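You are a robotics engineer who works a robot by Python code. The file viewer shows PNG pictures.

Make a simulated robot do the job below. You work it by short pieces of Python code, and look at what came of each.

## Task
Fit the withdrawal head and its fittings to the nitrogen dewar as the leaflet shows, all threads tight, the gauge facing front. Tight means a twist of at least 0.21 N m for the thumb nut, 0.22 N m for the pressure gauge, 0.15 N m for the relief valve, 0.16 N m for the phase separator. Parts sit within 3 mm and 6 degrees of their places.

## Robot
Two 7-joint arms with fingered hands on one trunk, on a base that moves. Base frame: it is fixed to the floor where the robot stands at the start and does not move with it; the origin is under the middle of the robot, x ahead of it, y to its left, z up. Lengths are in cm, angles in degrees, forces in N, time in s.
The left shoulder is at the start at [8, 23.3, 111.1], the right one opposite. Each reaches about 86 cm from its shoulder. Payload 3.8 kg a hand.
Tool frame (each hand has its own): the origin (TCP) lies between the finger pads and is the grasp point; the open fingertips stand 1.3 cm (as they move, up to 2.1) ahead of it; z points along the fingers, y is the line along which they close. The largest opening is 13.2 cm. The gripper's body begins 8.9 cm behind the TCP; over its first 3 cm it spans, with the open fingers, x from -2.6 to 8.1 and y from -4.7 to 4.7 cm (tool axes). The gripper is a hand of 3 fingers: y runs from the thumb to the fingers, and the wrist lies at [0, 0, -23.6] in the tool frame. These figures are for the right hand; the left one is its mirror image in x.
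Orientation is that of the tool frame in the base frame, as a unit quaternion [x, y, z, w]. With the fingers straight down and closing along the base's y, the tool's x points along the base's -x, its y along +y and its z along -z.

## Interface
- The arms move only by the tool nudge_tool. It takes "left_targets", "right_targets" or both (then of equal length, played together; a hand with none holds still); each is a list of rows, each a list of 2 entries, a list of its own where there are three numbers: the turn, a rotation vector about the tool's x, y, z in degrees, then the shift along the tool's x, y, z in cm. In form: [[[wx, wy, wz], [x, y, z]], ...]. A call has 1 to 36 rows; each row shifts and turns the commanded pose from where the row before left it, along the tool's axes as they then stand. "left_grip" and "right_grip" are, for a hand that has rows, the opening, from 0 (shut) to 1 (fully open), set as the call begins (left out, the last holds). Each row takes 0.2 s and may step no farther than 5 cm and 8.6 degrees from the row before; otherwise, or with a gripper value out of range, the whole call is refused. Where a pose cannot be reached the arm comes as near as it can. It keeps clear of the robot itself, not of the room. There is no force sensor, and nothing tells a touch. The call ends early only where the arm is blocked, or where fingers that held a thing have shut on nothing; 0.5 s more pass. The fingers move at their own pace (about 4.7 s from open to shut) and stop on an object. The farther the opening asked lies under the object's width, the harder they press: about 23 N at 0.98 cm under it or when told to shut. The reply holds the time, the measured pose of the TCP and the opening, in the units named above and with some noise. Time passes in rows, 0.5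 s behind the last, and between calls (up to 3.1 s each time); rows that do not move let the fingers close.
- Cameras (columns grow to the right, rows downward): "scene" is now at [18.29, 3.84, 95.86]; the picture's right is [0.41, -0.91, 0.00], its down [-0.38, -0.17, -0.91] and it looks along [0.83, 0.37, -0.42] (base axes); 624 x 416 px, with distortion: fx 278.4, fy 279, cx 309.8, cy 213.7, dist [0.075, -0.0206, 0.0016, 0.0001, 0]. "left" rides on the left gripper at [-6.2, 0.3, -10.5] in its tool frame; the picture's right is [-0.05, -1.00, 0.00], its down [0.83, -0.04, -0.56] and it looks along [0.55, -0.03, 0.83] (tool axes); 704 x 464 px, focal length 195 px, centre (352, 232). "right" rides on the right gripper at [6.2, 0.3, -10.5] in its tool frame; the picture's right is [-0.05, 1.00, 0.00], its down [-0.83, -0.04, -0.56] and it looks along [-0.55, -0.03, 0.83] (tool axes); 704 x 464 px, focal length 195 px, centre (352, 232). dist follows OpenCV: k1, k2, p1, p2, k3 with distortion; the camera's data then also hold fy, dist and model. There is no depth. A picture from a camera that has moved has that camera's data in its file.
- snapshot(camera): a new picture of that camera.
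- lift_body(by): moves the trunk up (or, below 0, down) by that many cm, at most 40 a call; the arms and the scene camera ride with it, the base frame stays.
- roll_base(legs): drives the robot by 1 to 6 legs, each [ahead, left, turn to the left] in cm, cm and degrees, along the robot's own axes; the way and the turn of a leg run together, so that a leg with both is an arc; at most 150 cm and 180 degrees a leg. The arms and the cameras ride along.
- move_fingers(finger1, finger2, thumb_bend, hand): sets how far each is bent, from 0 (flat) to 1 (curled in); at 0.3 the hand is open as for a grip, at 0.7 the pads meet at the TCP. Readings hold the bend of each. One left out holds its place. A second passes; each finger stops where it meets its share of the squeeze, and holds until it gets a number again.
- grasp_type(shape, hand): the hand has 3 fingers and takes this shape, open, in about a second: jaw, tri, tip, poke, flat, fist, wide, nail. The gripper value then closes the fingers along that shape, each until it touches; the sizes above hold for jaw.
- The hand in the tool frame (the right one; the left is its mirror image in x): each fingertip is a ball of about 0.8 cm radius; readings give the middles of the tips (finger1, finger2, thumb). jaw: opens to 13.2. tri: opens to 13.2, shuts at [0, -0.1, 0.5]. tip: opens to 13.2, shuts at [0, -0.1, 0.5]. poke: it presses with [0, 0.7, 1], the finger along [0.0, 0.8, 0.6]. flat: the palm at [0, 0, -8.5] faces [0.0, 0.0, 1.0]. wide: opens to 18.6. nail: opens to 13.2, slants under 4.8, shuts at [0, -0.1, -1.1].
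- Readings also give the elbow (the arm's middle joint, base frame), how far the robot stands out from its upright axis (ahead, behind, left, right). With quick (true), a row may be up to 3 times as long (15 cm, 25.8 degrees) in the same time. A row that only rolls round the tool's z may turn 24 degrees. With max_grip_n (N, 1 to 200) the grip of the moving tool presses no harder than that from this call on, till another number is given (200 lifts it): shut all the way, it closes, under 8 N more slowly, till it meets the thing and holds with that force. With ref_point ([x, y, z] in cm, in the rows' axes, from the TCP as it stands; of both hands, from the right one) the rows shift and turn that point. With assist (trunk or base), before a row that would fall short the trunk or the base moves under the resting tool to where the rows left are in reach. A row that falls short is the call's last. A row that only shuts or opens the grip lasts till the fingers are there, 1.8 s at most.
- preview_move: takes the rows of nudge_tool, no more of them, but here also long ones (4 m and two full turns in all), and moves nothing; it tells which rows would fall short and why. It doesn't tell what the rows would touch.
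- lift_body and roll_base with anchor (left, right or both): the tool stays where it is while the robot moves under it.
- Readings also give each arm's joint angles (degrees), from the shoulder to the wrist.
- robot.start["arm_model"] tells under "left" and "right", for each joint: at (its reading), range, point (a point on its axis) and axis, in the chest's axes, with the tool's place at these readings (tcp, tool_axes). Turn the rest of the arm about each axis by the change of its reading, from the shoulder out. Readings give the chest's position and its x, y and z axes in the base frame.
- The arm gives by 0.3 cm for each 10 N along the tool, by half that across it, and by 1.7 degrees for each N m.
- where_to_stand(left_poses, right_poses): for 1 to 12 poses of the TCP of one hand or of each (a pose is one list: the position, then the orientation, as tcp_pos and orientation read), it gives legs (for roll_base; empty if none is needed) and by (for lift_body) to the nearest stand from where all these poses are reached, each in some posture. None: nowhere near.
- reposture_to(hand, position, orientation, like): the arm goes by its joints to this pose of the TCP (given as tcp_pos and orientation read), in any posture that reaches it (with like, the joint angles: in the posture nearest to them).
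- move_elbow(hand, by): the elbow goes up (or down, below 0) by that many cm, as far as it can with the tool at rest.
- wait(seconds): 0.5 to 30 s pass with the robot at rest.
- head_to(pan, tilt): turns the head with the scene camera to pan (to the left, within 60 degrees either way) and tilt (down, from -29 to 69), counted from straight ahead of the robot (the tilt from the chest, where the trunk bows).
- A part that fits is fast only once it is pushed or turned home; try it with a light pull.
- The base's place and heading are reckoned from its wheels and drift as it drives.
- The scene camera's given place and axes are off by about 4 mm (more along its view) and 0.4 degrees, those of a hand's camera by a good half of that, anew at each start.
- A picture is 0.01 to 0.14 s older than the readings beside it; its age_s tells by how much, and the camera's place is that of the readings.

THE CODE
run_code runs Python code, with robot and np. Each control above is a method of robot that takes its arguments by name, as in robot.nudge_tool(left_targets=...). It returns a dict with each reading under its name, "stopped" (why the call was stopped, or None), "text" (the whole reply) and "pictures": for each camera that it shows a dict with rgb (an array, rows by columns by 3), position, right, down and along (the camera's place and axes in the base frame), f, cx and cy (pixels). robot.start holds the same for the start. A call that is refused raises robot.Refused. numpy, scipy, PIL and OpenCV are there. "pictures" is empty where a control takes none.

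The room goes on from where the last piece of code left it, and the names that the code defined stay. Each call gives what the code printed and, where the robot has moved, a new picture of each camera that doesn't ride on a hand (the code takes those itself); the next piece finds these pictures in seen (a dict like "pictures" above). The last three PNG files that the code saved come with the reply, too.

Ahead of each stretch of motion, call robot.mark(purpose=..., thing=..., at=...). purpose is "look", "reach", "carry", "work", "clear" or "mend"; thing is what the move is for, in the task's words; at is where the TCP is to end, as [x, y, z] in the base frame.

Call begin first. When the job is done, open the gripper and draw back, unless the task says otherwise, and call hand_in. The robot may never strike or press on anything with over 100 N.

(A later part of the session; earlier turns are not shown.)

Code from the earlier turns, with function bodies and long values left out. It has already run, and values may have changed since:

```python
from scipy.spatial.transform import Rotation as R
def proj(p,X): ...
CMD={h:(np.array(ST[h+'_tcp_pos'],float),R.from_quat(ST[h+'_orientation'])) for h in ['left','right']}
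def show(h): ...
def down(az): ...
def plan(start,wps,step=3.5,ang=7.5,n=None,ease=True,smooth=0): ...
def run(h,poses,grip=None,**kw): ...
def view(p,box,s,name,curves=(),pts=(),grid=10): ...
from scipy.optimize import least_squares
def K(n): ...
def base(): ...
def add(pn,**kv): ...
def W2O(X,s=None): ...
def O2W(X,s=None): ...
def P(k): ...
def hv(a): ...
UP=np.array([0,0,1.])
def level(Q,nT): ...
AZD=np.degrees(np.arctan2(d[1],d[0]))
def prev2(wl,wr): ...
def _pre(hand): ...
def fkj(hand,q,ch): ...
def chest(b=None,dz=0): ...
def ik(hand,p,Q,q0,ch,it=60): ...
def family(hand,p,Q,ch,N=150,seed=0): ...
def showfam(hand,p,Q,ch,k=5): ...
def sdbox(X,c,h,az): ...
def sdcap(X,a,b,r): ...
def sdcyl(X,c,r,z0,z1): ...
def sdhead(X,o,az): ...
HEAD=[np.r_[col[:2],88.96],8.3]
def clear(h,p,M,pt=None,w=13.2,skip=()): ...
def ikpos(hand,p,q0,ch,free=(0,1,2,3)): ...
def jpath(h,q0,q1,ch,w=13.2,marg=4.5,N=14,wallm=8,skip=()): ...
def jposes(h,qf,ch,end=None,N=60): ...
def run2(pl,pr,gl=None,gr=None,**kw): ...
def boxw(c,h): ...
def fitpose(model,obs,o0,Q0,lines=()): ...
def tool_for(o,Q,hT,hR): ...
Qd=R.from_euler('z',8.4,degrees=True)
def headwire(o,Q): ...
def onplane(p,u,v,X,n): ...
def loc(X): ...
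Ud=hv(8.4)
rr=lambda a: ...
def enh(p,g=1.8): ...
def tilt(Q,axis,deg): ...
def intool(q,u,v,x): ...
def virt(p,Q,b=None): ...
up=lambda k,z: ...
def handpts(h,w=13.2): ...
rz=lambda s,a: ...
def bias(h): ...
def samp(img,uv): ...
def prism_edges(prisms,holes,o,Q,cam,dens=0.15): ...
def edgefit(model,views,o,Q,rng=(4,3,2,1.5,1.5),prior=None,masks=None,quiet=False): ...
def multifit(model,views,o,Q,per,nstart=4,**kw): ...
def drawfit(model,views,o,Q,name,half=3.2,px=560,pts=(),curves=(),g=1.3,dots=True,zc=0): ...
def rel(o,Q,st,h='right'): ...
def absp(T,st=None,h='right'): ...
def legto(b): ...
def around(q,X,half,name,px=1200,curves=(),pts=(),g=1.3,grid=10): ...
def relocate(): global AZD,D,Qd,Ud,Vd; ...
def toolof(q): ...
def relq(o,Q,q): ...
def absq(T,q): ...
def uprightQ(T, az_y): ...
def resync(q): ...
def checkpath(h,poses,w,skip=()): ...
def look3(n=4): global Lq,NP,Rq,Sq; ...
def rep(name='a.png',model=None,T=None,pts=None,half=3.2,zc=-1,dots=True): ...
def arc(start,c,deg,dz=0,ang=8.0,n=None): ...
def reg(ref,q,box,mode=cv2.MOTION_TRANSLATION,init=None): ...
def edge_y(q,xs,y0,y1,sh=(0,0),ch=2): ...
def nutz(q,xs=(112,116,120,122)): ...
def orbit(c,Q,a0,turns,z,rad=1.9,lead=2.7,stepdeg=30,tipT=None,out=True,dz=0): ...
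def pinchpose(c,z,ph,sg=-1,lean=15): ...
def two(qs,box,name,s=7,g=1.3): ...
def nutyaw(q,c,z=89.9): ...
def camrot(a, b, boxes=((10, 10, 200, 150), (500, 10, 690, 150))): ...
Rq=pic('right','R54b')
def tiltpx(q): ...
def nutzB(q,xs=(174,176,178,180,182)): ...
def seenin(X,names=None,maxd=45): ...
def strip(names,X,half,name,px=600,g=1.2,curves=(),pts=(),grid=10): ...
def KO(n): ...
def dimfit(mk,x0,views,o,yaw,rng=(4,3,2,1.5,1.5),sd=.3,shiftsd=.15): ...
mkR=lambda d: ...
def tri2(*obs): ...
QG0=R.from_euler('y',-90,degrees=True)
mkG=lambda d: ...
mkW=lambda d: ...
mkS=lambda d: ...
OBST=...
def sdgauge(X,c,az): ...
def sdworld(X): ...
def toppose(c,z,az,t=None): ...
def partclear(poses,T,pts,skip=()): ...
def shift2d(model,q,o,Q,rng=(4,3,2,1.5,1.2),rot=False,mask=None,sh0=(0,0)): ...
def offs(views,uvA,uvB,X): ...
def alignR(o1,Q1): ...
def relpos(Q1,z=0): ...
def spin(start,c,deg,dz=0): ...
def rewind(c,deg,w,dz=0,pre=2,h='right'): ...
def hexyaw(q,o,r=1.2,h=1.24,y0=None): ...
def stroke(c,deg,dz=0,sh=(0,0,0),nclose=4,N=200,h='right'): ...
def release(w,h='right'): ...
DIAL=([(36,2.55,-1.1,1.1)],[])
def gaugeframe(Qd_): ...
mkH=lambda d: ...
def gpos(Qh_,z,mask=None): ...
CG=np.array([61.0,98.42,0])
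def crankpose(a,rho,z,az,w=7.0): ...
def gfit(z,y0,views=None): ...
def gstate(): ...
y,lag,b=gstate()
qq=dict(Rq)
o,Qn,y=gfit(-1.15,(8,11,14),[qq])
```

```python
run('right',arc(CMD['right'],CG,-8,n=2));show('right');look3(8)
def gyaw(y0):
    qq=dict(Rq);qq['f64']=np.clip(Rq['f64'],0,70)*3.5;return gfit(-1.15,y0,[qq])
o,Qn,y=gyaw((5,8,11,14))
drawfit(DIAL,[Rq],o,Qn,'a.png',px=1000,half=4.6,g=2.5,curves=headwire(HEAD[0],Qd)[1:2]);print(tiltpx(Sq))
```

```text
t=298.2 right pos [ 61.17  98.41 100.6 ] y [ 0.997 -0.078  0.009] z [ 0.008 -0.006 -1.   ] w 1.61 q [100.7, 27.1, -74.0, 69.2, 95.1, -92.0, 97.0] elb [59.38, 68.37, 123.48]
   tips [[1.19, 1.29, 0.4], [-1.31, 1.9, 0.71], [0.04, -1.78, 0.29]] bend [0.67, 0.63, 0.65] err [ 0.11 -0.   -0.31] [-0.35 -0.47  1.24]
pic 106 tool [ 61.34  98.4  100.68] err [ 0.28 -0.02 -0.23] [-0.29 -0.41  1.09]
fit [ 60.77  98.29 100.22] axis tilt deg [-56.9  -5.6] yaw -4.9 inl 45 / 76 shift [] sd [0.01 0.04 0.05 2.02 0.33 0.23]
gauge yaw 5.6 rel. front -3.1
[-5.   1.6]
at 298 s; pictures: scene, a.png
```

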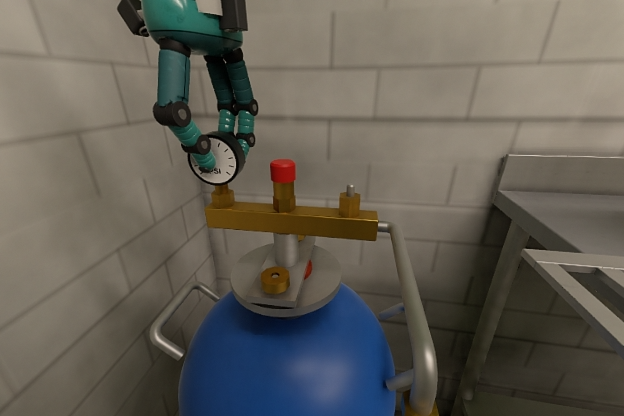

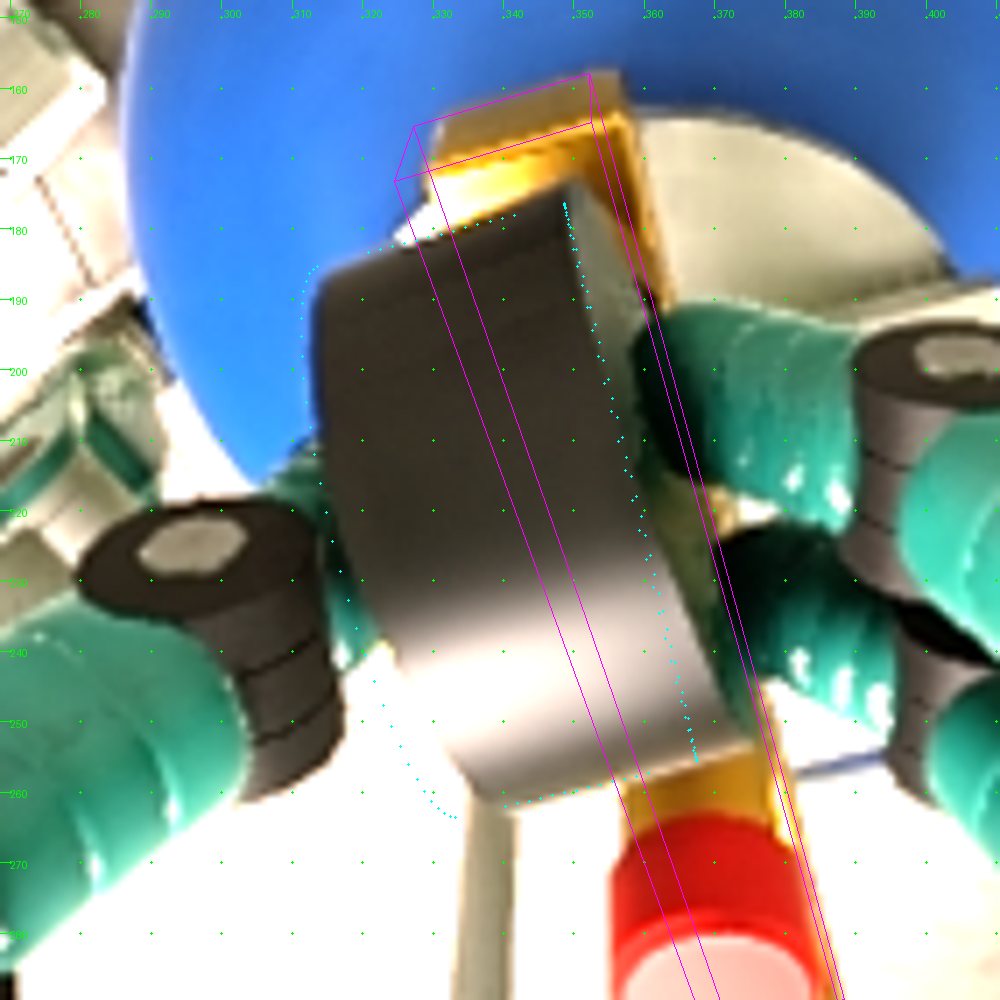

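```python
def gyaw(q,y0=(7,9,11,13),cs=None):
    qq=dict(q);qq['f64']=np.sqrt(q['f64'])*16;out=[]
    for y in y0:
        for dx in(-.15,.1,.35):
            for dy in(-.15,.15):
                out.append(edgefit(DIAL,[qq],np.array([60.95+dx,98.4+dy,100.3]),R.from_euler('z',y,degrees=True)*QG0,prior=np.array([.5,.5,.3,1,1,50]),rng=(3,2,1.5,1.2),quiet=True))
    out.sort(key=lambda t:-t[2]);yy=lambda Q:np.degrees(np.arctan2(*(-Q.apply(UP))[[1,0]]))
    print([(round(yy(t[1]),1).item(),int(t[2])) for t in out[:6]],out[0][0].round(2));return out[0][0],out[0][1],yy(out[0][1])
for n in('R102','R103','R105'): gyaw(K(n),{'R102':(27,30),'R103':(18,21),'R105':(10,13)}[n])
o,Qn,y=gyaw(Rq)
drawfit(DIAL,[Rq],o,Qn,'a.png',px=1000,half=4.6,g=2.5)
view(enh(Rq,1.2),(310,150,410,330),6.5,'b.png',grid=5)
```

```text
[(29.3, 64), (29.0, 62), (29.0, 62), (29.1, 62), (29.0, 61), (29.0, 61)] [ 61.    98.45 100.28]
[(20.0, 73), (20.0, 73), (20.0, 72), (20.0, 71), (19.5, 66), (19.5, 53)] [ 61.    98.52 100.28]
[(10.3, 73), (10.3, 73), (10.3, 72), (10.4, 70), (12.4, 70), (10.2, 69)] [ 61.15  98.62 100.56]
[(13.4, 78), (13.5, 78), (13.5, 77), (13.4, 77), (13.5, 77), (13.5, 75)] [ 61.18  98.44 100.32]
at 298 s; pictures: a.png, b.png
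```

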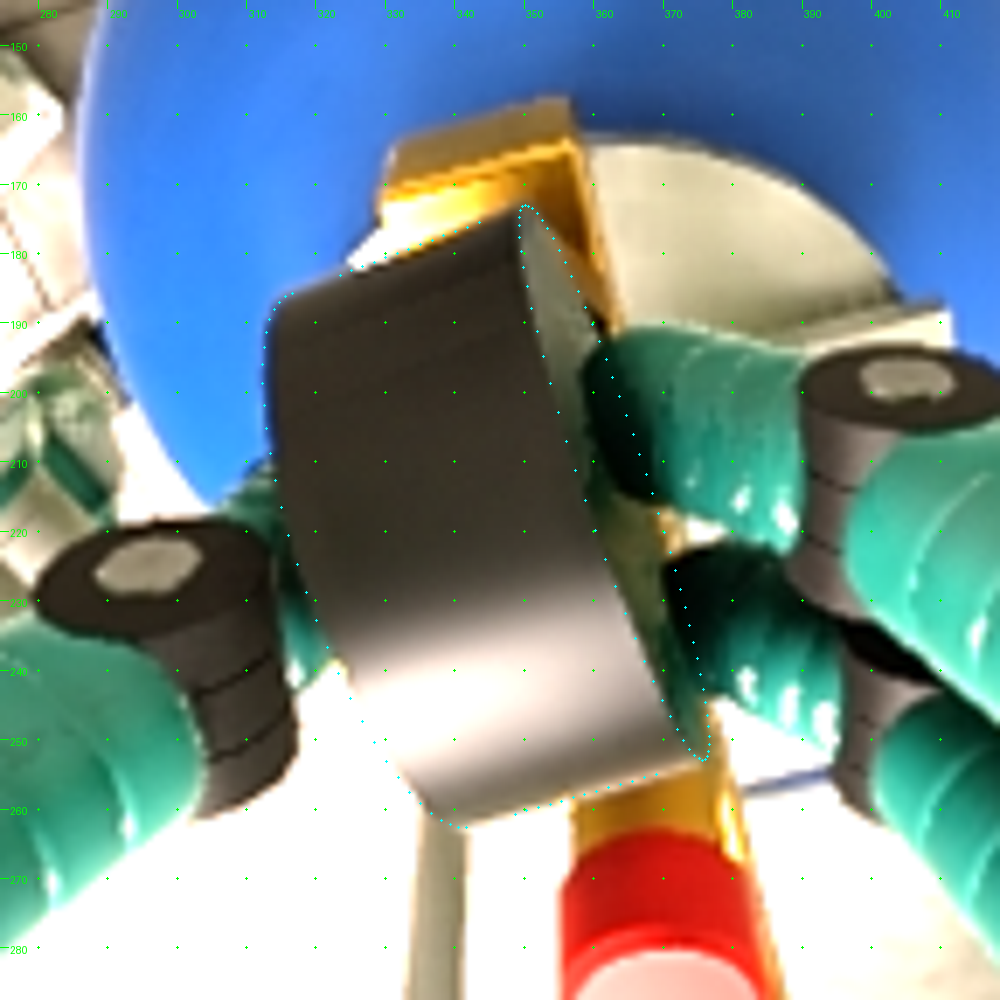

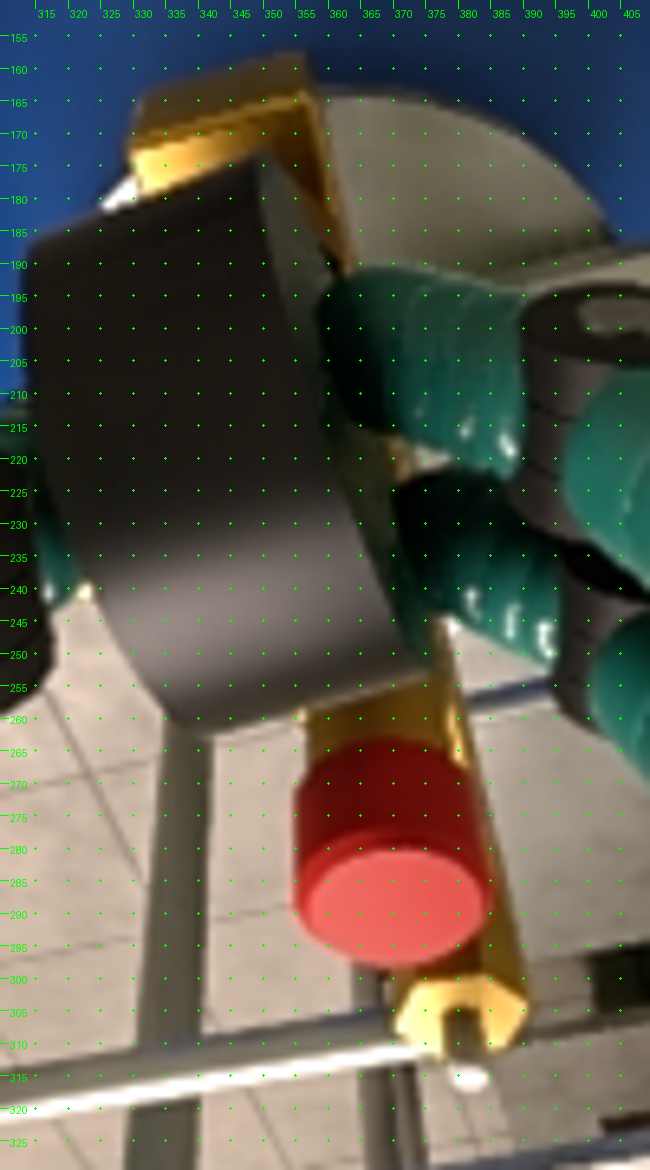

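```python
def baryaw(q,name=None):
    # fit shift and yaw of the bar's two top edges
    Vs=np.r_[np.arange(-9.5,-8.3,.2),np.arange(-5.4,-1.6,.15),np.arange(1.6,5,.15),np.arange(7.6,8.5,.15)];A=np.array([[u,v,z] for u,z in((-1.2,6.62),(1.2,6.62)) for v in Vs]);x=np.array([0,-1.,1.2])
    def pts(x,dv=0):
        B=A.copy();B[:,0]=np.sign(B[:,0])*x[2]+x[0];B[:,1]+=dv;return R.from_euler('z',AZD+x[1],degrees=True).apply(B)+HEAD[0]
    for rg_ in(4,3,2,1.5):
        uv=proj(q,pts(x));t=proj(q,pts(x,.01))-uv;t/=np.linalg.norm(t,axis=1)[:,None];n=np.stack([-t[:,1],t[:,0]],1);s_=np.arange(-rg_,rg_+.01,.1);X=uv[:,None]+n[:,None]*s_[None,:,None]
        g=np.linalg.norm(samp(q['f64'],X+.7*n[:,None])-samp(q['f64'],X-.7*n[:,None]),axis=-1);k=g.argmax(1);ok=(k>0)&(k<len(s_)-1)&(g.max(1)>15)&(uv[:,0]>3)&(uv[:,0]<700)&(uv[:,1]>3)
        for sg in(-2,0,2):
            cc=samp(q['f64'],uv+sg*n);ok&=~((cc[:,1]>cc[:,0]*1.12+2)&(cc[:,1]>cc[:,2]*.85))
        m=uv+n*s_[k][:,None];s=least_squares(lambda y:((proj(q,pts(y))-m)*n).sum(1)[ok]/.4,x,loss='cauchy');x=s.x
    if name: view(enh(q,1.3),(uv[:,0].min()-10,uv[:,1].min()-20,uv[:,0].max()+10,uv[:,1].max()+20),4,name,pts=pts(x)[ok][::3])
    return x.round(2),round(AZD+x[1],2),int((np.abs(s.fun)<1).sum()),len(s.fun)
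for n in('R66','R73','R76','R80','R84','R86','R88','R101'):print(n,baryaw(K(n),'a.png' if n=='R86' else None))
for n in('R95','R96'): gyaw(K(n),(9,13))
```

```text
R66 (array([ 0.02, -1.2 ,  1.25]), np.float64(7.52), 83, 100)
R73 (array([ 0.05, -2.57,  1.16]), np.float64(6.15), 42, 86)
R76 (array([ 0.03, -2.41,  1.23]), np.float64(6.31), 49, 92)
R80 (array([ 0.  , -1.89,  1.23]), np.float64(6.82), 42, 91)
R84 (array([ 0.05, -1.5 ,  1.23]), np.float64(7.22), 46, 84)
R86 (array([ 0.27, -0.51,  1.12]), np.float64(8.21), 71, 94)
R88 (array([ 0.22, -0.76,  1.23]), np.float64(7.96), 61, 77)
R101 (array([ 0.21, -0.75,  1.25]), np.float64(7.97), 63, 78)
[(14.0, 73), (14.1, 73), (14.0, 72), (13.9, 72), (14.0, 72), (14.0, 72)] [ 61.2   98.23 100.74]
[(10.1, 70), (9.6, 68), (9.6, 68), (9.6, 68), (9.6, 67), (11.0, 53)] [ 61.09  98.37 100.67]
at 298 s; pictures: a.png
```

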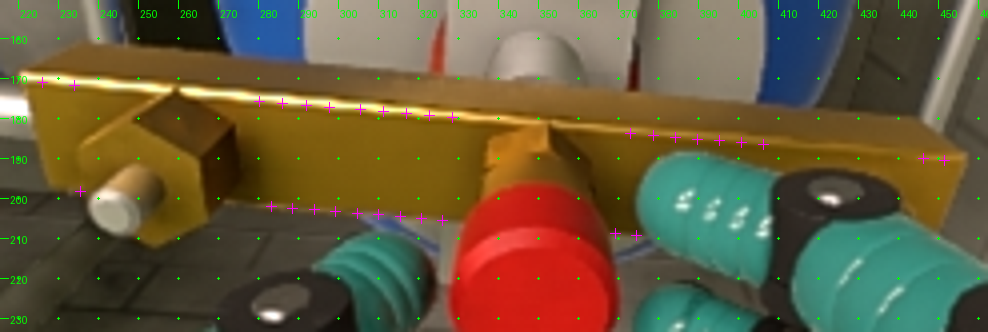

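```python
robot.mark(purpose='mend',thing='pressure gauge',at=[float(v) for v in CMD['right'][0]+[0,0,.6]])
def handaz(h='right'): return np.degrees(np.arctan2(*CMD[h][1].apply([0,1,0])[[1,0]]))
a=arc(CMD['right'],CG,36,n=4);a+=spin(a[-1],CG,193.4-(handaz()+36),.08)
run('right',a);show('right');y,lag,b=gstate()
d=gpos(R.from_euler('z',y,degrees=True),-1.07,mask=lambda A:A[:,2]>.5)
def crank(az0,s,z0,dz,deg=729):
    # s=-1 clockwise, +1 counter-clockwise; starts from the face grip at hand azimuth az0
    zb=CMD['right'][0][2]-.42;pre=[];t=az0+180
    for i in range(1,10):
        w=min(7,1.75+max(0,i-1.2)*.58);g=max(0,(i-3)/6)
        pre.append(crankpose(t+s*35*g,min(2.85,w/2+1.0),zb+(z0+.7-zb)*min(1,max(0,(i-2)/7)),az0-s*15*g,w))
    n=25;return pre+[crankpose(t+s*35+s*deg*(i+1)/n,2.8,z0+.7+dz*(i+1)/n,az0-s*(15+60*(i+1)/n)) for i in range(n)]
def stepover(az0,s,z,azg):
    t=az0+180;pg,Qg=toppose(CG,z+.15,azg,np.array([0,-.06,.47]))
    wps=[tuple(crankpose(t+s*36.7,3.0,z+2.2,az0-s*87,6)),tuple(crankpose(t+s*36.7,3.0,z+4.4,az0-s*103,5)),(pg+[0,0,4.2],down(azg+s*24)),(pg+[0,0,2.4],down(azg+s*6)),(pg,Qg)]
    return plan(CMD['right'],wps,step=2,ang=8.4)
OBST.pop('gauge');cr=crank(193.4,1,100.42,.35);checkpath('right',cr,7)
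drawfit(DIAL,[Sq,Lq,Rq],b[0],b[1],'a.png',px=630,half=6.5,g=1.3)
```

```text
t=301.0 right pos [ 61.07  98.3  100.71] y [-0.974 -0.226  0.002] z [-0.001 -0.004 -1.   ] w 1.7 q [98.6, 26.5, -70.3, 69.3, 92.3, -94.3, -100.4] elb [59.45, 69.02, 122.26]
   tips [[1.22, 1.61, 0.58], [-1.19, 1.6, 0.53], [0.06, -1.7, 0.36]] bend [0.65, 0.66, 0.65] err [ 0.13 -0.11 -0.28] [-0.25  0.05 -0.33]
pic 107 tool [ 60.93  98.32 100.92] err [-0.01 -0.09 -0.07] [-0.26  0.04 -0.38]
hand az -166.98 gauge -168.97 rel front -177.69 lag in hand -1.99 inl 70
[(array([223.49, 203.75]), 135), (array([224.18, 134.43]), 110)] [[222.12, 195.04], [225.94, 142.43]]
offset [ 0.09  0.04 -1.07] U,V 0.1 0.03 res px [0.05 0.08 0.06 0.09]
min clearance (np.float64(2.2), 'relief') [np.float64(4.6), np.float64(4.6), np.float64(4.6), np.float64(5.0), np.float64(5.1), np.float64(5.0), np.float64(4.9), np.float64(4.8), np.float64(4.8), np.float64(4.6), np.float64(4.6), np.float64(4.6), np.float64(4.6), np.float64(4.6), np.float64(3.7), np.float64(2.6), np.float64(2.2), np.float64(2.8), np.float64(4.1), np.float64(4.8), np.float64(4.8), np.float64(4.8), np.float64(4.8), np.float64(4.8), np.float64(4.8), np.float64(4.8), np.float64(4.2), np.float64(3.0), np.float64(2.2), np.float64(2.5), np.float64(3.7), np.float64(4.9), np.float64(5.0), np.float64(5.0)]
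at 301 s; pictures: scene, a.png
```

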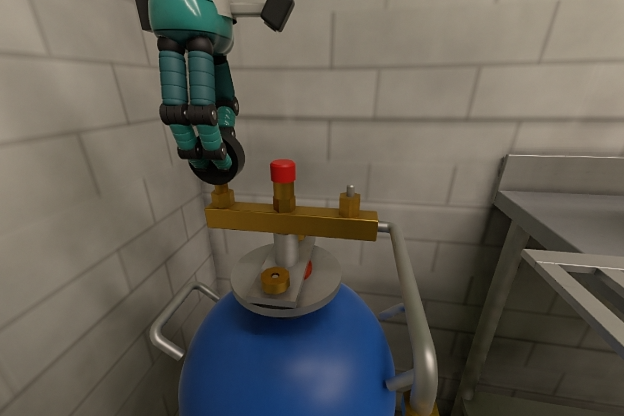

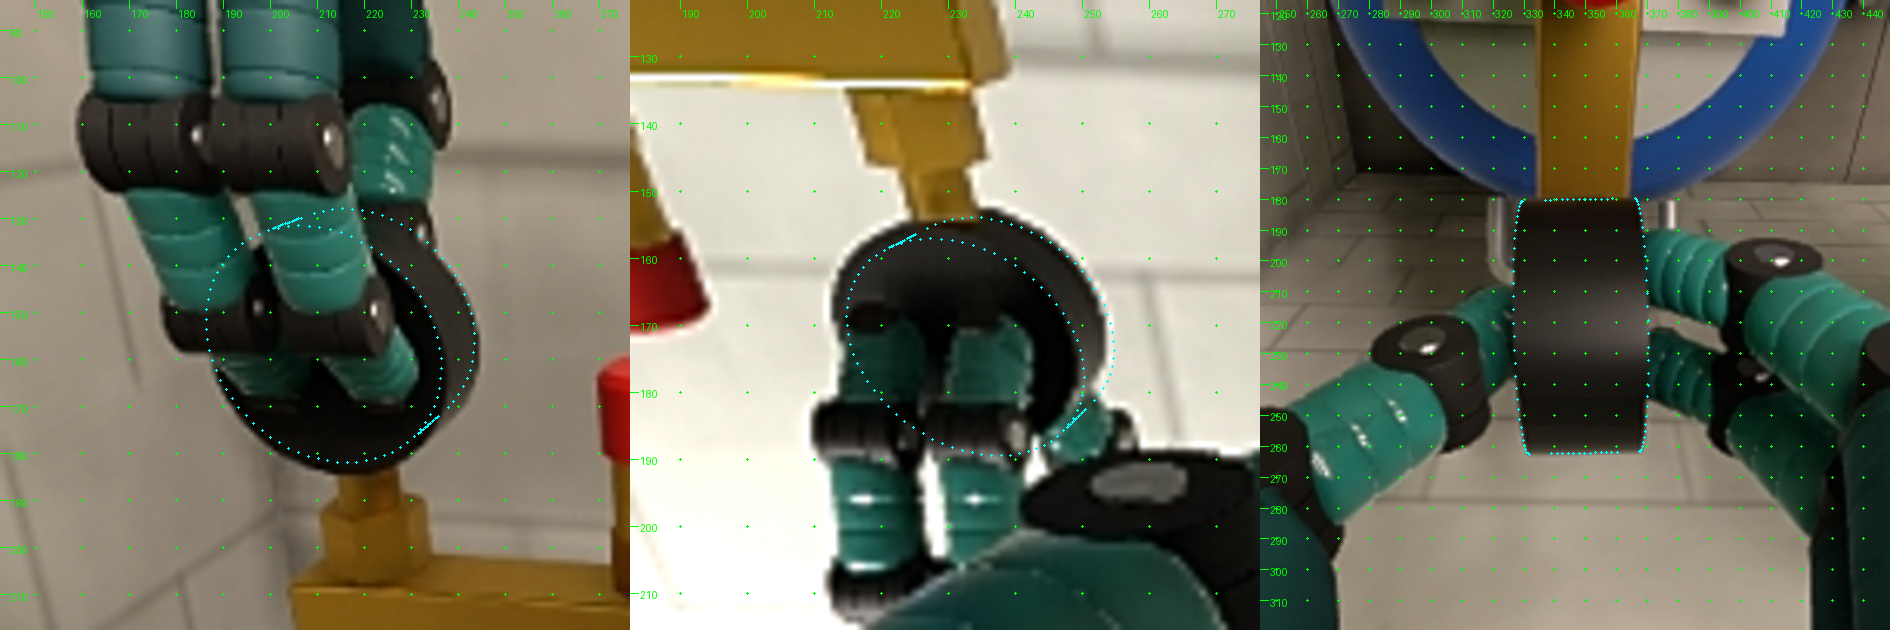

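```python
def crank(az0,s,z0,dz,deg,az1):
    zb=CMD['right'][0][2]-.42;pre=[];t=az0+180;n=int(np.ceil(deg/29.5));da=(az1-az0)/(n+6)
    for i in range(1,10):
        w=min(7,1.75+max(0,i-1.2)*.58);g=max(0,(i-3)/6)
        pre.append(crankpose(t+s*35*g,min(2.85,w/2+1.0),zb+(z0+.7-zb)*min(1,max(0,(i-2)/7)),az0+6*da*g,w))
    return pre+[crankpose(t+s*35+s*deg*(i+1)/n,2.8,z0+.7+dz*(i+1)/n,az0+da*(7+i)) for i in range(n)]
cr=crank(193.4,1,100.42,.38,790,135);checkpath('right',cr,7);print(len(cr))
run('right',cr,grip=7/13.2,max_grip_n=12);show('right');look3()
o,Qn,y=gfit(-.7,(50,65,80,95))
d=gpos(R.from_euler('z',y,degrees=True),-.7,mask=lambda A:A[:,2]>.5)
drawfit(DIAL,[Sq,Lq,Rq],o,Qn,'a.png',px=630,half=6.5,g=1.3)
```

```text
min clearance (np.float64(2.2), 'relief') [np.float64(4.6), np.float64(4.6), np.float64(4.6), np.float64(5.0), np.float64(5.1), np.float64(5.1), np.float64(4.9), np.float64(4.8), np.float64(4.8), np.float64(4.6), np.float64(4.6), np.float64(4.6), np.float64(4.6), np.float64(4.6), np.float64(3.7), np.float64(2.5), np.float64(2.2), np.float64(2.8), np.float64(4.1), np.float64(4.8), np.float64(4.8), np.float64(4.8), np.float64(4.8), np.float64(4.8), np.float64(4.8), np.float64(4.8), np.float64(4.2), np.float64(2.9), np.float64(2.2), np.float64(2.6), np.float64(3.8), np.float64(4.9), np.float64(5.0), np.float64(5.0), np.float64(5.0), np.float64(4.9)]
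36
t=308.7 right pos [ 56.57 104.06 101.75] y [-0.707  0.707 -0.002] z [ 0.004  0.002 -1.   ] w 6.58 q [104.0, 15.5, -71.4, 58.4, 93.7, -93.9, -41.3] elb [55.32, 74.36, 123.0]
   tips [[1.21, 4.16, 0.58], [-1.27, 4.15, 0.48], [0.01, -4.04, 0.38]] bend [0.49, 0.49, 0.5] err [ 0.03  0.04 -0.17] [ 0.09 -0.21  0.03]
pic 108 tool [ 56.5  104.14 101.89] err [-0.04  0.13 -0.03] [ 0.04 -0.22  0.19]
fit [ 60.67  98.23 100.84] axis tilt deg [-24.1 -52. ] yaw 153.4 inl 209 / 280 shift [ 0.9 -1.  -0.   0.3] sd [0.03 0.02 0.01 0.64 1.35 0.19]
gauge yaw 65.1 rel. front 56.4
[(array([223.18, 200.14]), 121), (array([224.66, 137.39]), 109)] [[222.52, 194.53], [225.8, 142.47]]
offset [ 0.03  0.03 -0.68] U,V 0.04 0.03 res px [0.04 0.07 0.05 0.07]
at 309 s; pictures: scene, a.png
```

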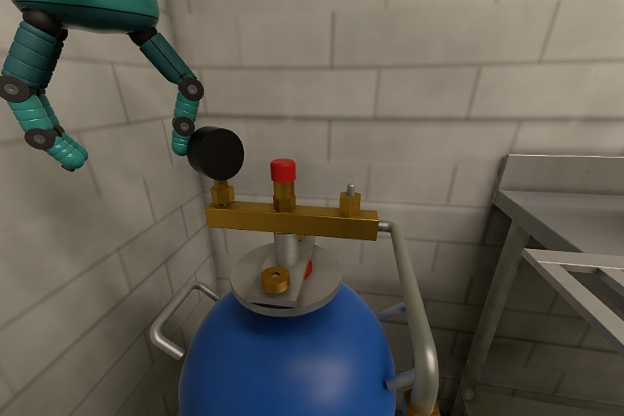

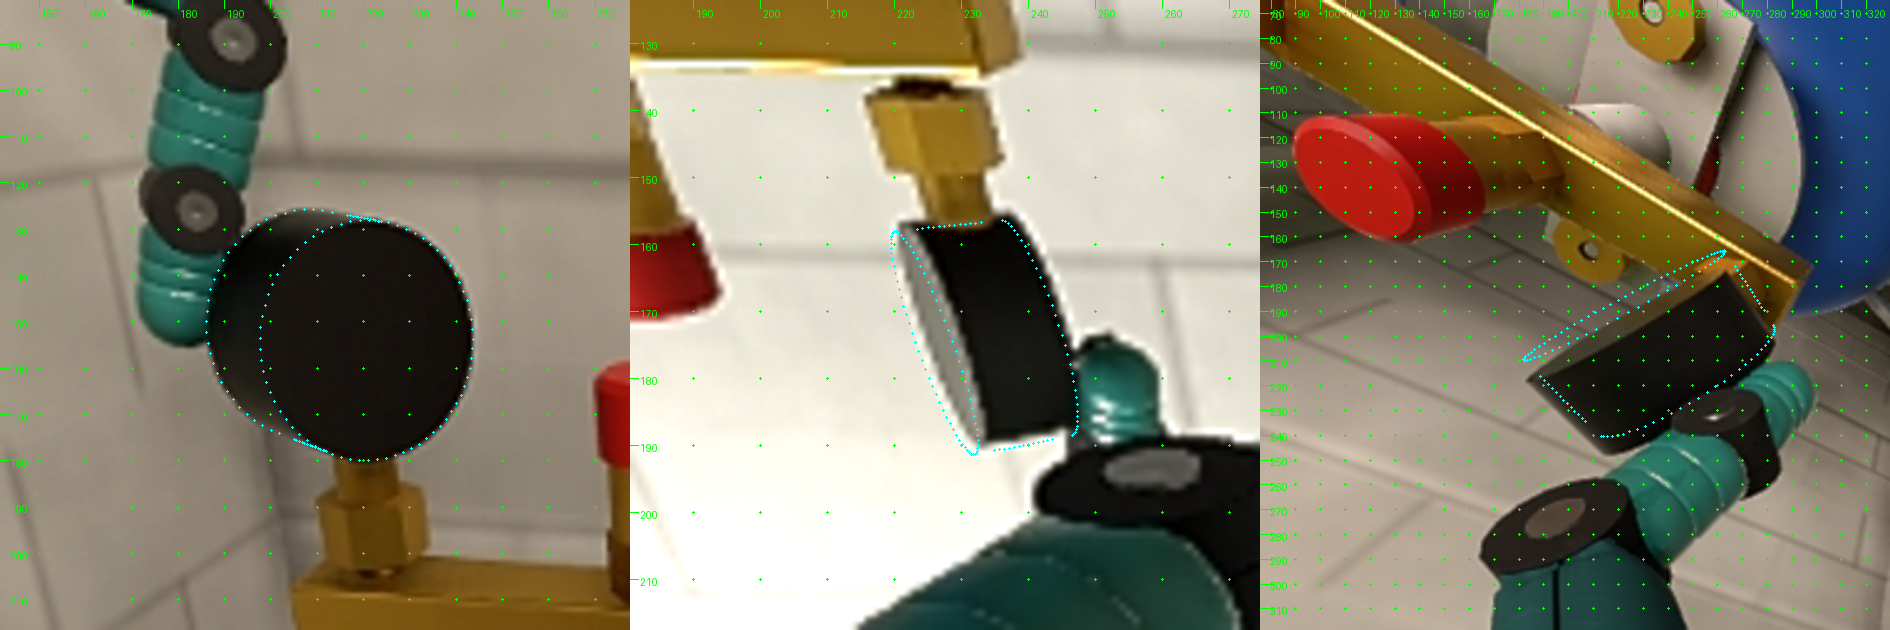

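```python
def stepover(ta,z,azg,yg):
    az=handaz();az+=360*round((azg-az)/360);f=lambda t:az+(azg-az)*t;pg,Qg=toppose(CG,z+.15,azg,np.array([0,-.06,.47]))
    wps=[tuple(crankpose(ta,3.05,z+2.2,f(.1),6.4)),tuple(crankpose(ta,3.0,z+4.5,f(.25),5.5)),(pg+[0,0,4.3],down(f(.75))),(pg+[0,0,2.6],down(f(.94))),(pg,Qg)]
    poses=plan(CMD['right'],wps,step=1.8,ang=8.4);OBST['gauge']=lambda X:sdgauge(X,np.r_[CG[:2],z],yg)
    c=[min(clear('right',pp,QQ.as_matrix(),None,max(4.0,7-.55*(i+k)))[0].item() for k in(0,1)) for i,(pp,QQ) in enumerate(poses)];print(c);OBST.pop('gauge');return poses,min(c)
poses,c=stepover(110,100.82,65,65)
if c>0:
    run('right',poses,grip=4.0/13.2);show('right');y,lag,b=gstate();t=relq(b[0],b[1],Rq)[0];print(t)
    if abs(lag)<5 and abs(t[1])<.35:
        stroke(CG,150,.07,nclose=5,N=14);y,lag,b=gstate()
        d=gpos(R.from_euler('z',y,degrees=True),-.62,mask=lambda A:A[:,2]>.5)
        p,Q=CMD['right'];run('right',[[p+[0,0,.2],Q],[p+[0,0,.4],Q]]);show('right');look3()
        d=gpos(R.from_euler('z',y,degrees=True),-.4,mask=lambda A:A[:,2]>.5)
    drawfit(DIAL,[Sq,Lq,Rq],b[0],b[1],'a.png',px=630,half=6.5,g=1.3,dots=False)
```

```text
[-0.2, 0.4, 1.5, 1.2, 1.1, 1.0, 1.4, 1.1, 0.8, 0.8, 0.8]
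at 309 s; pictures: none, as the robot has not moved
```

```python
poses,c=stepover(100,100.82,65,65)
if c>-.15:
    run('right',poses,grip=4.0/13.2);show('right');y,lag,b=gstate();t=relq(b[0],b[1],Rq)[0];print(t)
    if abs(lag)<5 and abs(t[1])<.35:
        stroke(CG,150,.07,nclose=5,N=14);y,lag,b=gstate()
        d=gpos(R.from_euler('z',y,degrees=True),-.62,mask=lambda A:A[:,2]>.5)
        p,Q=CMD['right'];run('right',[[p+[0,0,.2],Q],[p+[0,0,.4],Q]]);show('right');look3()
        d=gpos(R.from_euler('z',y,degrees=True),-.4,mask=lambda A:A[:,2]>.5)
    drawfit(DIAL,[Sq,Lq,Rq],b[0],b[1],'a.png',px=630,half=6.5,g=1.3,dots=False)
```

```text
[-0.1, 0.5, 1.4, 1.1, 1.0, 1.0, 1.3, 1.2, 0.8, 0.8, 0.8]
t=311.4 right pos [ 61.2   98.5  101.12] y [0.425 0.905 0.002] z [ 0.002  0.002 -1.   ] w 3.96 q [99.6, 26.8, -71.5, 69.0, 93.6, -93.5, 27.4] elb [59.55, 68.58, 122.76]
   tips [[1.15, 2.74, 0.41], [-1.17, 2.78, 0.58], [0.1, -2.88, 0.4]] bend [0.58, 0.58, 0.58] err [ 0.17  0.03 -0.32] [ 0.09 -0.14 -0.18]
pic 109 tool [ 61.08  98.57 101.01] err [ 0.06  0.09 -0.43] [ 0.09 -0.07 -0.15]
hand az 64.85 gauge 66.2 rel front 57.48 lag in hand 1.35 inl 76
[ 0.074 -0.118  0.29 ]
t=315.8 right pos [ 61.11  98.59 101.22] y [-0.821 -0.571 -0.001] z [-0.001  0.003 -1.   ] w 1.78 q [98.2, 26.2, -68.8, 68.9, 91.4, -95.2, -122.4] elb [59.69, 68.57, 122.17]
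   tips [[1.17, 1.69, 0.53], [-1.12, 1.72, 0.53], [-0.04, -1.66, 0.36]] bend [0.65, 0.65, 0.65] err [ 0.16  0.2  -0.29] [ 0.15  0.05 -0.18]
pic 110 tool [ 61.07  98.35 101.24] err [ 0.12 -0.03 -0.27] [ 0.13  0.04 -0.16]
hand az -145.16 gauge -144.93 rel front -153.64 lag in hand 0.24 inl 76
[(array([223.36, 199.79]), 135), (array([225.32, 138.78]), 109)] [[222.51, 195.41], [225.8, 142.67]]
offset [ 0.09  0.05 -0.54] U,V 0.1 0.03 res px [-0.09 -0.14 -0.11 -0.15]
t=316.6 right pos [ 61.13  98.39 101.58] y [-0.821 -0.571  0.   ] z [-0.003  0.004 -1.   ] w 1.78 q [99.3, 26.7, -70.2, 68.8, 93.1, -94.5, -122.5] elb [59.47, 68.65, 122.79]
   tips [[1.17, 1.69, 0.53], [-1.12, 1.72, 0.53], [-0.04, -1.66, 0.36]] bend [0.65, 0.65, 0.65] err [ 0.18  0.   -0.33] [ 0.21  0.15 -0.18]
pic 111 tool [ 61.2   98.33 101.72] err [ 0.25 -0.06 -0.19] [ 0.14  0.06 -0.17]
[(array([223.3 , 196.71]), 146), (array([225.84, 141.37]), 109)] [[222.42, 195.63], [225.83, 142.47]]
offset [ 0.12  0.   -0.15] U,V 0.12 -0.02 res px [-0.1  -0.16 -0.12 -0.16]
at 319 s; pictures: scene, a.png
```

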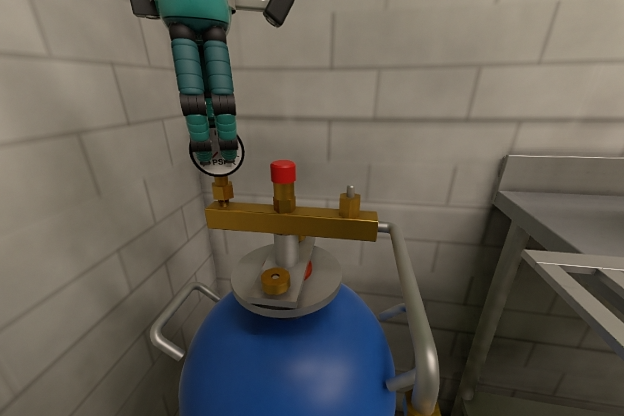

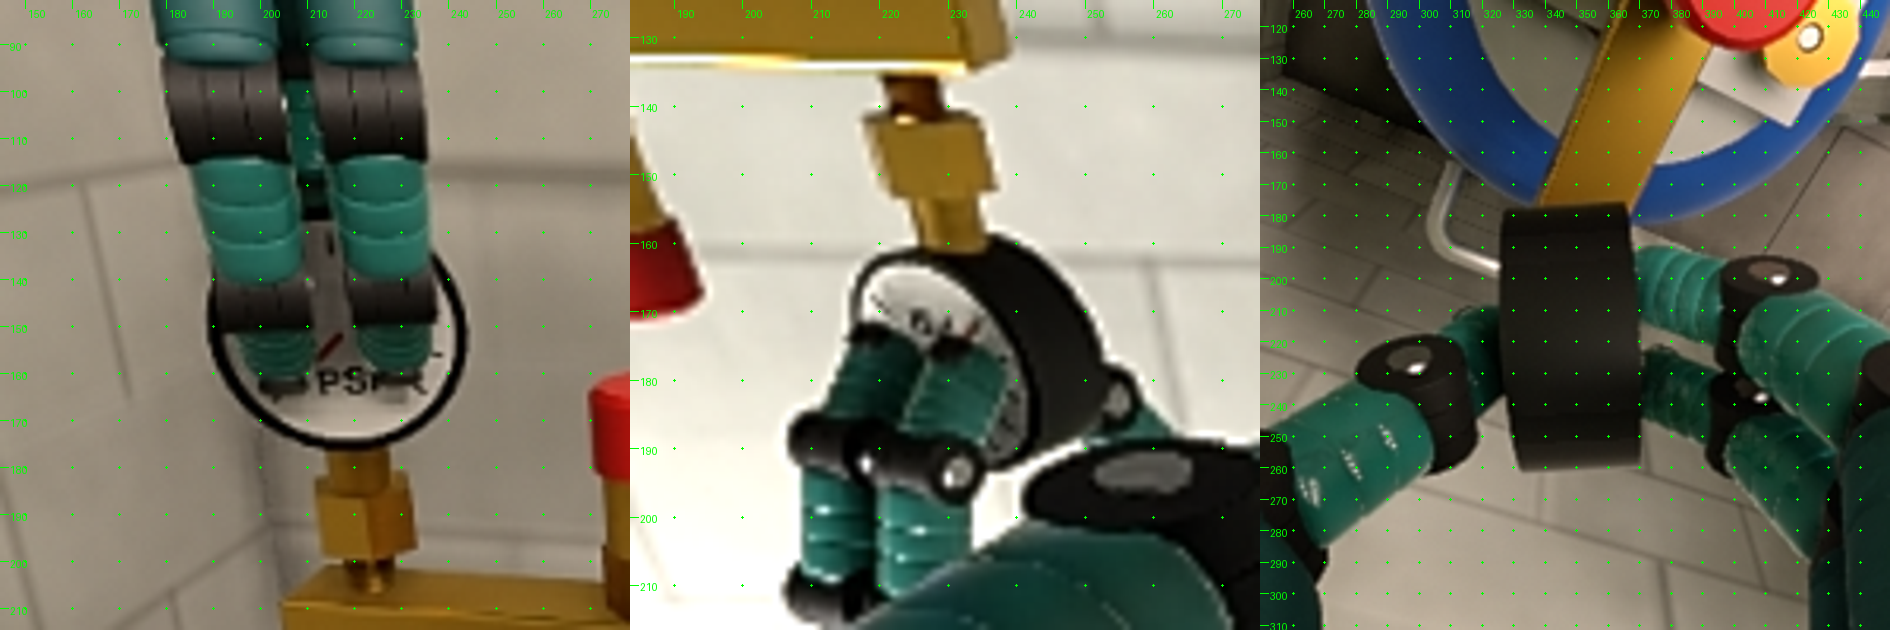

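```python
p,Q=CMD['right'];CG=CG-.05*Ud
a=arc((p-.05*Ud,Q),CG,186.6-360-handaz(),n=4);p,Q=a[-1];a+=[[p,Q]]+[[p-[0,0,z],Q] for z in(.25,.5,.75)]
run('right',a);show('right');y,lag,b=gstate()
d=gpos(R.from_euler('z',y,degrees=True),-.62,mask=lambda A:A[:,2]>.5);print(baryaw(Rq))
drawfit(DIAL,[Sq,Lq,Rq],b[0],b[1],'a.png',px=630,half=6.5,g=1.3,dots=False)
```

```text
t=321.0 right pos [ 60.99  98.58 101.06] y [-0.993 -0.117 -0.001] z [ 0.001 -0.001 -1.   ] w 1.74 q [98.6, 26.0, -69.9, 68.4, 92.2, -94.7, -94.5] elb [59.03, 68.68, 122.32]
   tips [[1.18, 1.62, 0.46], [-1.16, 1.62, 0.5], [-0.04, -1.66, 0.36]] bend [0.65, 0.65, 0.65] err [ 0.1   0.17 -0.1 ] [-0.08 -0.09  0.13]
pic 112 tool [ 61.06  98.51 101.18] err [0.17 0.1  0.02] [-0.21  0.04 -0.02]
hand az -173.42 gauge -173.12 rel front -181.83 lag in hand 0.3 inl 74
[(array([223.55, 200.77]), 136), (array([224.74, 137.56]), 108)] [[222.77, 195.65], [225.66, 142.1]]
offset [ 0.05  0.03 -0.62] U,V 0.05 0.02 res px [-0.03 -0.04 -0.03 -0.05]
(array([ 0.25, -0.08,  1.21]), np.float64(8.64), 40, 71)
at 321 s; pictures: scene, a.png
```

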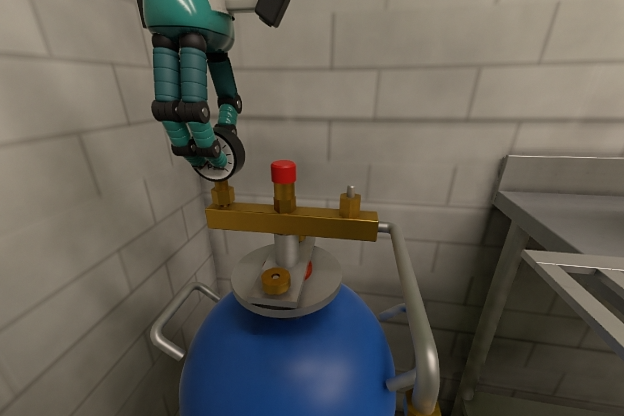

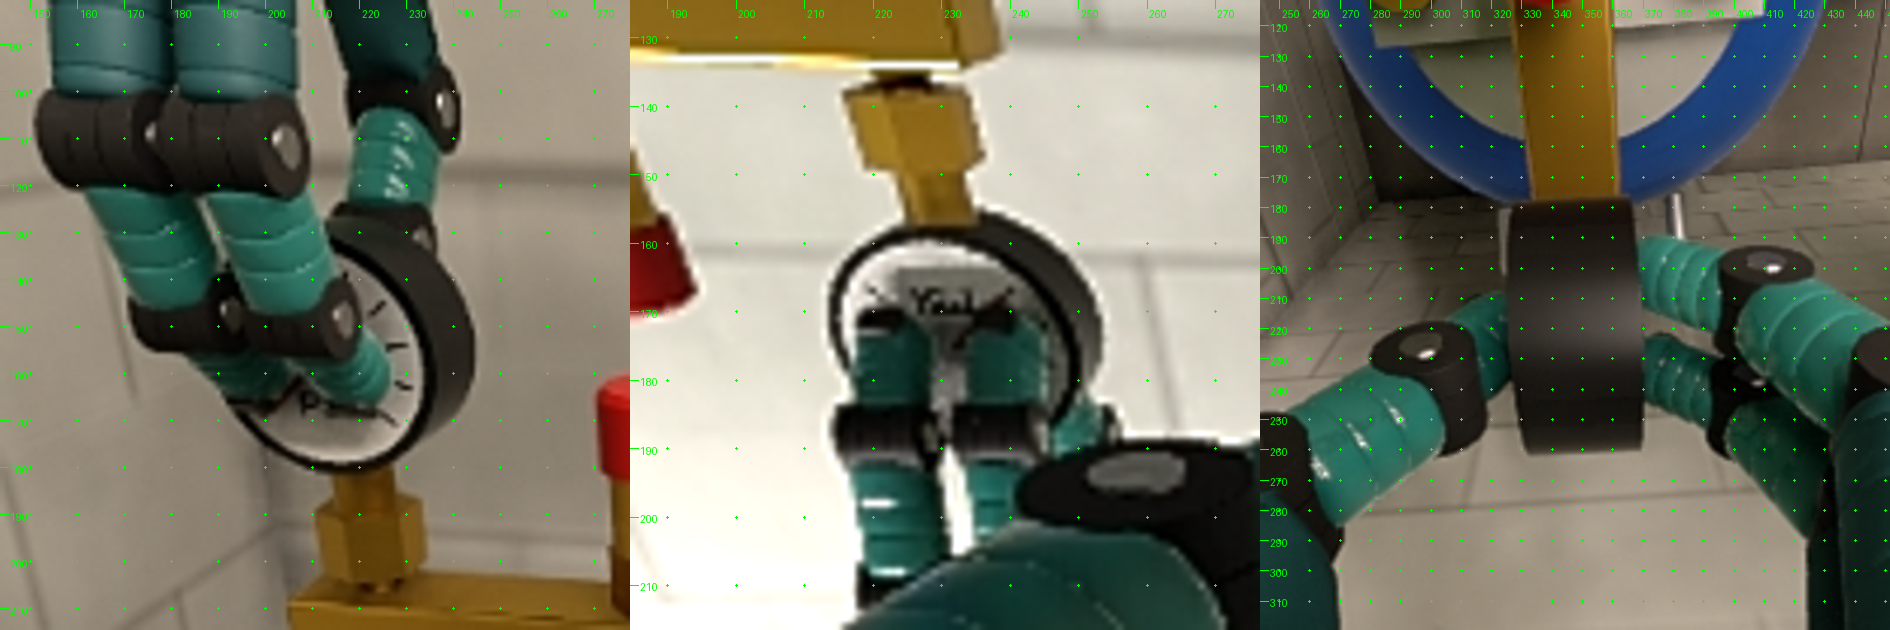

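```python
p,Q=CMD['right'];robot.mark(purpose='work',thing='pressure gauge',at=[float(v) for v in p-[0,0,.5]])
a=[[p-[0,0,.08],Q]];a+=spin(a[-1],CG,-120,0.05);run('right',a);show('right');y,lag,b=gstate()
d=gpos(R.from_euler('z',y,degrees=True),-.68,mask=lambda A:A[:,2]>.5)
p,Q=CMD['right'];run('right',[[p+[0,0,.25],Q],[p+[0,0,.45],Q]]);look3()
d=gpos(R.from_euler('z',y,degrees=True),-.68,mask=lambda A:A[:,2]>.5)
if d[2]<-.63:
    cr=crank(66.6,-1,100.8,-.42,878,92);checkpath('right',cr,7);print(len(cr))
    run('right',cr,grip=7/13.2,max_grip_n=12);show('right');look3()
    o,Qn,y=gfit(-1.1,(80,95,110))
    d=gpos(R.from_euler('z',y,degrees=True),-1.1,mask=lambda A:A[:,2]>.5)
    drawfit(DIAL,[Sq,Lq,Rq],o,Qn,'a.png',px=630,half=6.5,g=1.3)
```

```text
t=323.0 right pos [ 61.16  98.52 101.13] y [ 0.399  0.917 -0.001] z [ 0.005 -0.003 -1.   ] w 1.79 q [100.3, 26.8, -72.2, 69.1, 93.9, -93.3, 26.1] elb [59.26, 68.89, 122.97]
   tips [[1.18, 1.62, 0.46], [-1.16, 1.62, 0.5], [-0.08, -1.83, 0.44]] bend [0.66, 0.65, 0.64] err [0.19 0.05 0.  ] [-0.18 -0.31 -0.14]
pic 113 tool [ 61.14  98.55 100.87] err [ 0.16  0.08 -0.26] [-0.11 -0.27 -0.16]
hand az 66.44 gauge 68.81 rel front 60.1 lag in hand 2.37 inl 85
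[(array([222.81, 199.79]), 144), (array([224.92, 137.5 ]), 111)] [[222.22, 194.2], [225.94, 142.49]]
offset [ 0.03  0.04 -0.68] U,V 0.03 0.04 res px [0.03 0.04 0.03 0.05]
pic 114 tool [ 61.28  98.64 101.07] err [ 0.3   0.18 -0.51] [-0.2  -0.25 -0.06]
[(array([222.84, 199.56]), 144), (array([224.72, 137.37]), 110)] [[222.51, 194.12], [225.81, 142.31]]
offset [-0.    0.05 -0.66] U,V 0.01 0.05 res px [0.08 0.14 0.11 0.14]
min clearance (np.float64(1.9), 'relief') [np.float64(1.9), np.float64(1.9), np.float64(1.9), np.float64(2.1), np.float64(2.5), np.float64(2.9), np.float64(3.3), np.float64(3.7), np.float64(4.1), np.float64(4.9), np.float64(4.9), np.float64(4.9), np.float64(4.9), np.float64(4.9), np.float64(4.9), np.float64(4.9), np.float64(4.0), np.float64(2.8), np.float64(2.2), np.float64(2.7), np.float64(3.9), np.float64(4.7), np.float64(4.7), np.float64(4.7), np.float64(4.8), np.float64(4.8), np.float64(4.8), np.float64(4.7), np.float64(4.4), np.float64(3.1), np.float64(2.2), np.float64(2.4), np.float64(3.5), np.float64(4.6), np.float64(4.6), np.float64(4.6), np.float64(4.6), np.float64(4.6), np.float64(4.6)]
39
t=332.5 right pos [ 62.48 105.24 101.31] y [-0.032  0.999 -0.002] z [ 0.006 -0.002 -1.   ] w 6.77 q [104.9, 9.3, -71.5, 36.1, 91.9, -94.1, -14.2] elb [53.17, 76.8, 122.82]
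   tips [[1.23, 4.25, 0.55], [-1.18, 4.19, 0.6], [-0.04, -4.18, 0.37]] bend [0.49, 0.49, 0.5] err [ 0.02  0.15 -0.19] [-0.11 -0.35 -0.17]
pic 115 tool [ 62.48 105.34 101.35] err [ 0.02  0.25 -0.15] [-0.02 -0.29 -0.22]
fit [ 60.91  98.48 100.38] axis tilt deg [  8.6 -56.6] yaw -179.7 inl 206 / 286 shift [-0.9 -0.4  1.2  1.3] sd [0.02 0.02 0.01 0.36 1.95 0.22]
gauge yaw 98.6 rel. front 89.9
[(array([223.67, 204.09]), 138), (array([223.97, 134.4 ]), 106)] [[222.36, 194.92], [225.74, 142.54]]
offset [ 0.07  0.05 -1.11] U,V 0.08 0.04 res px [-0.   -0.01 -0.01 -0.01]
at 333 s; pictures: scene, a.png
```

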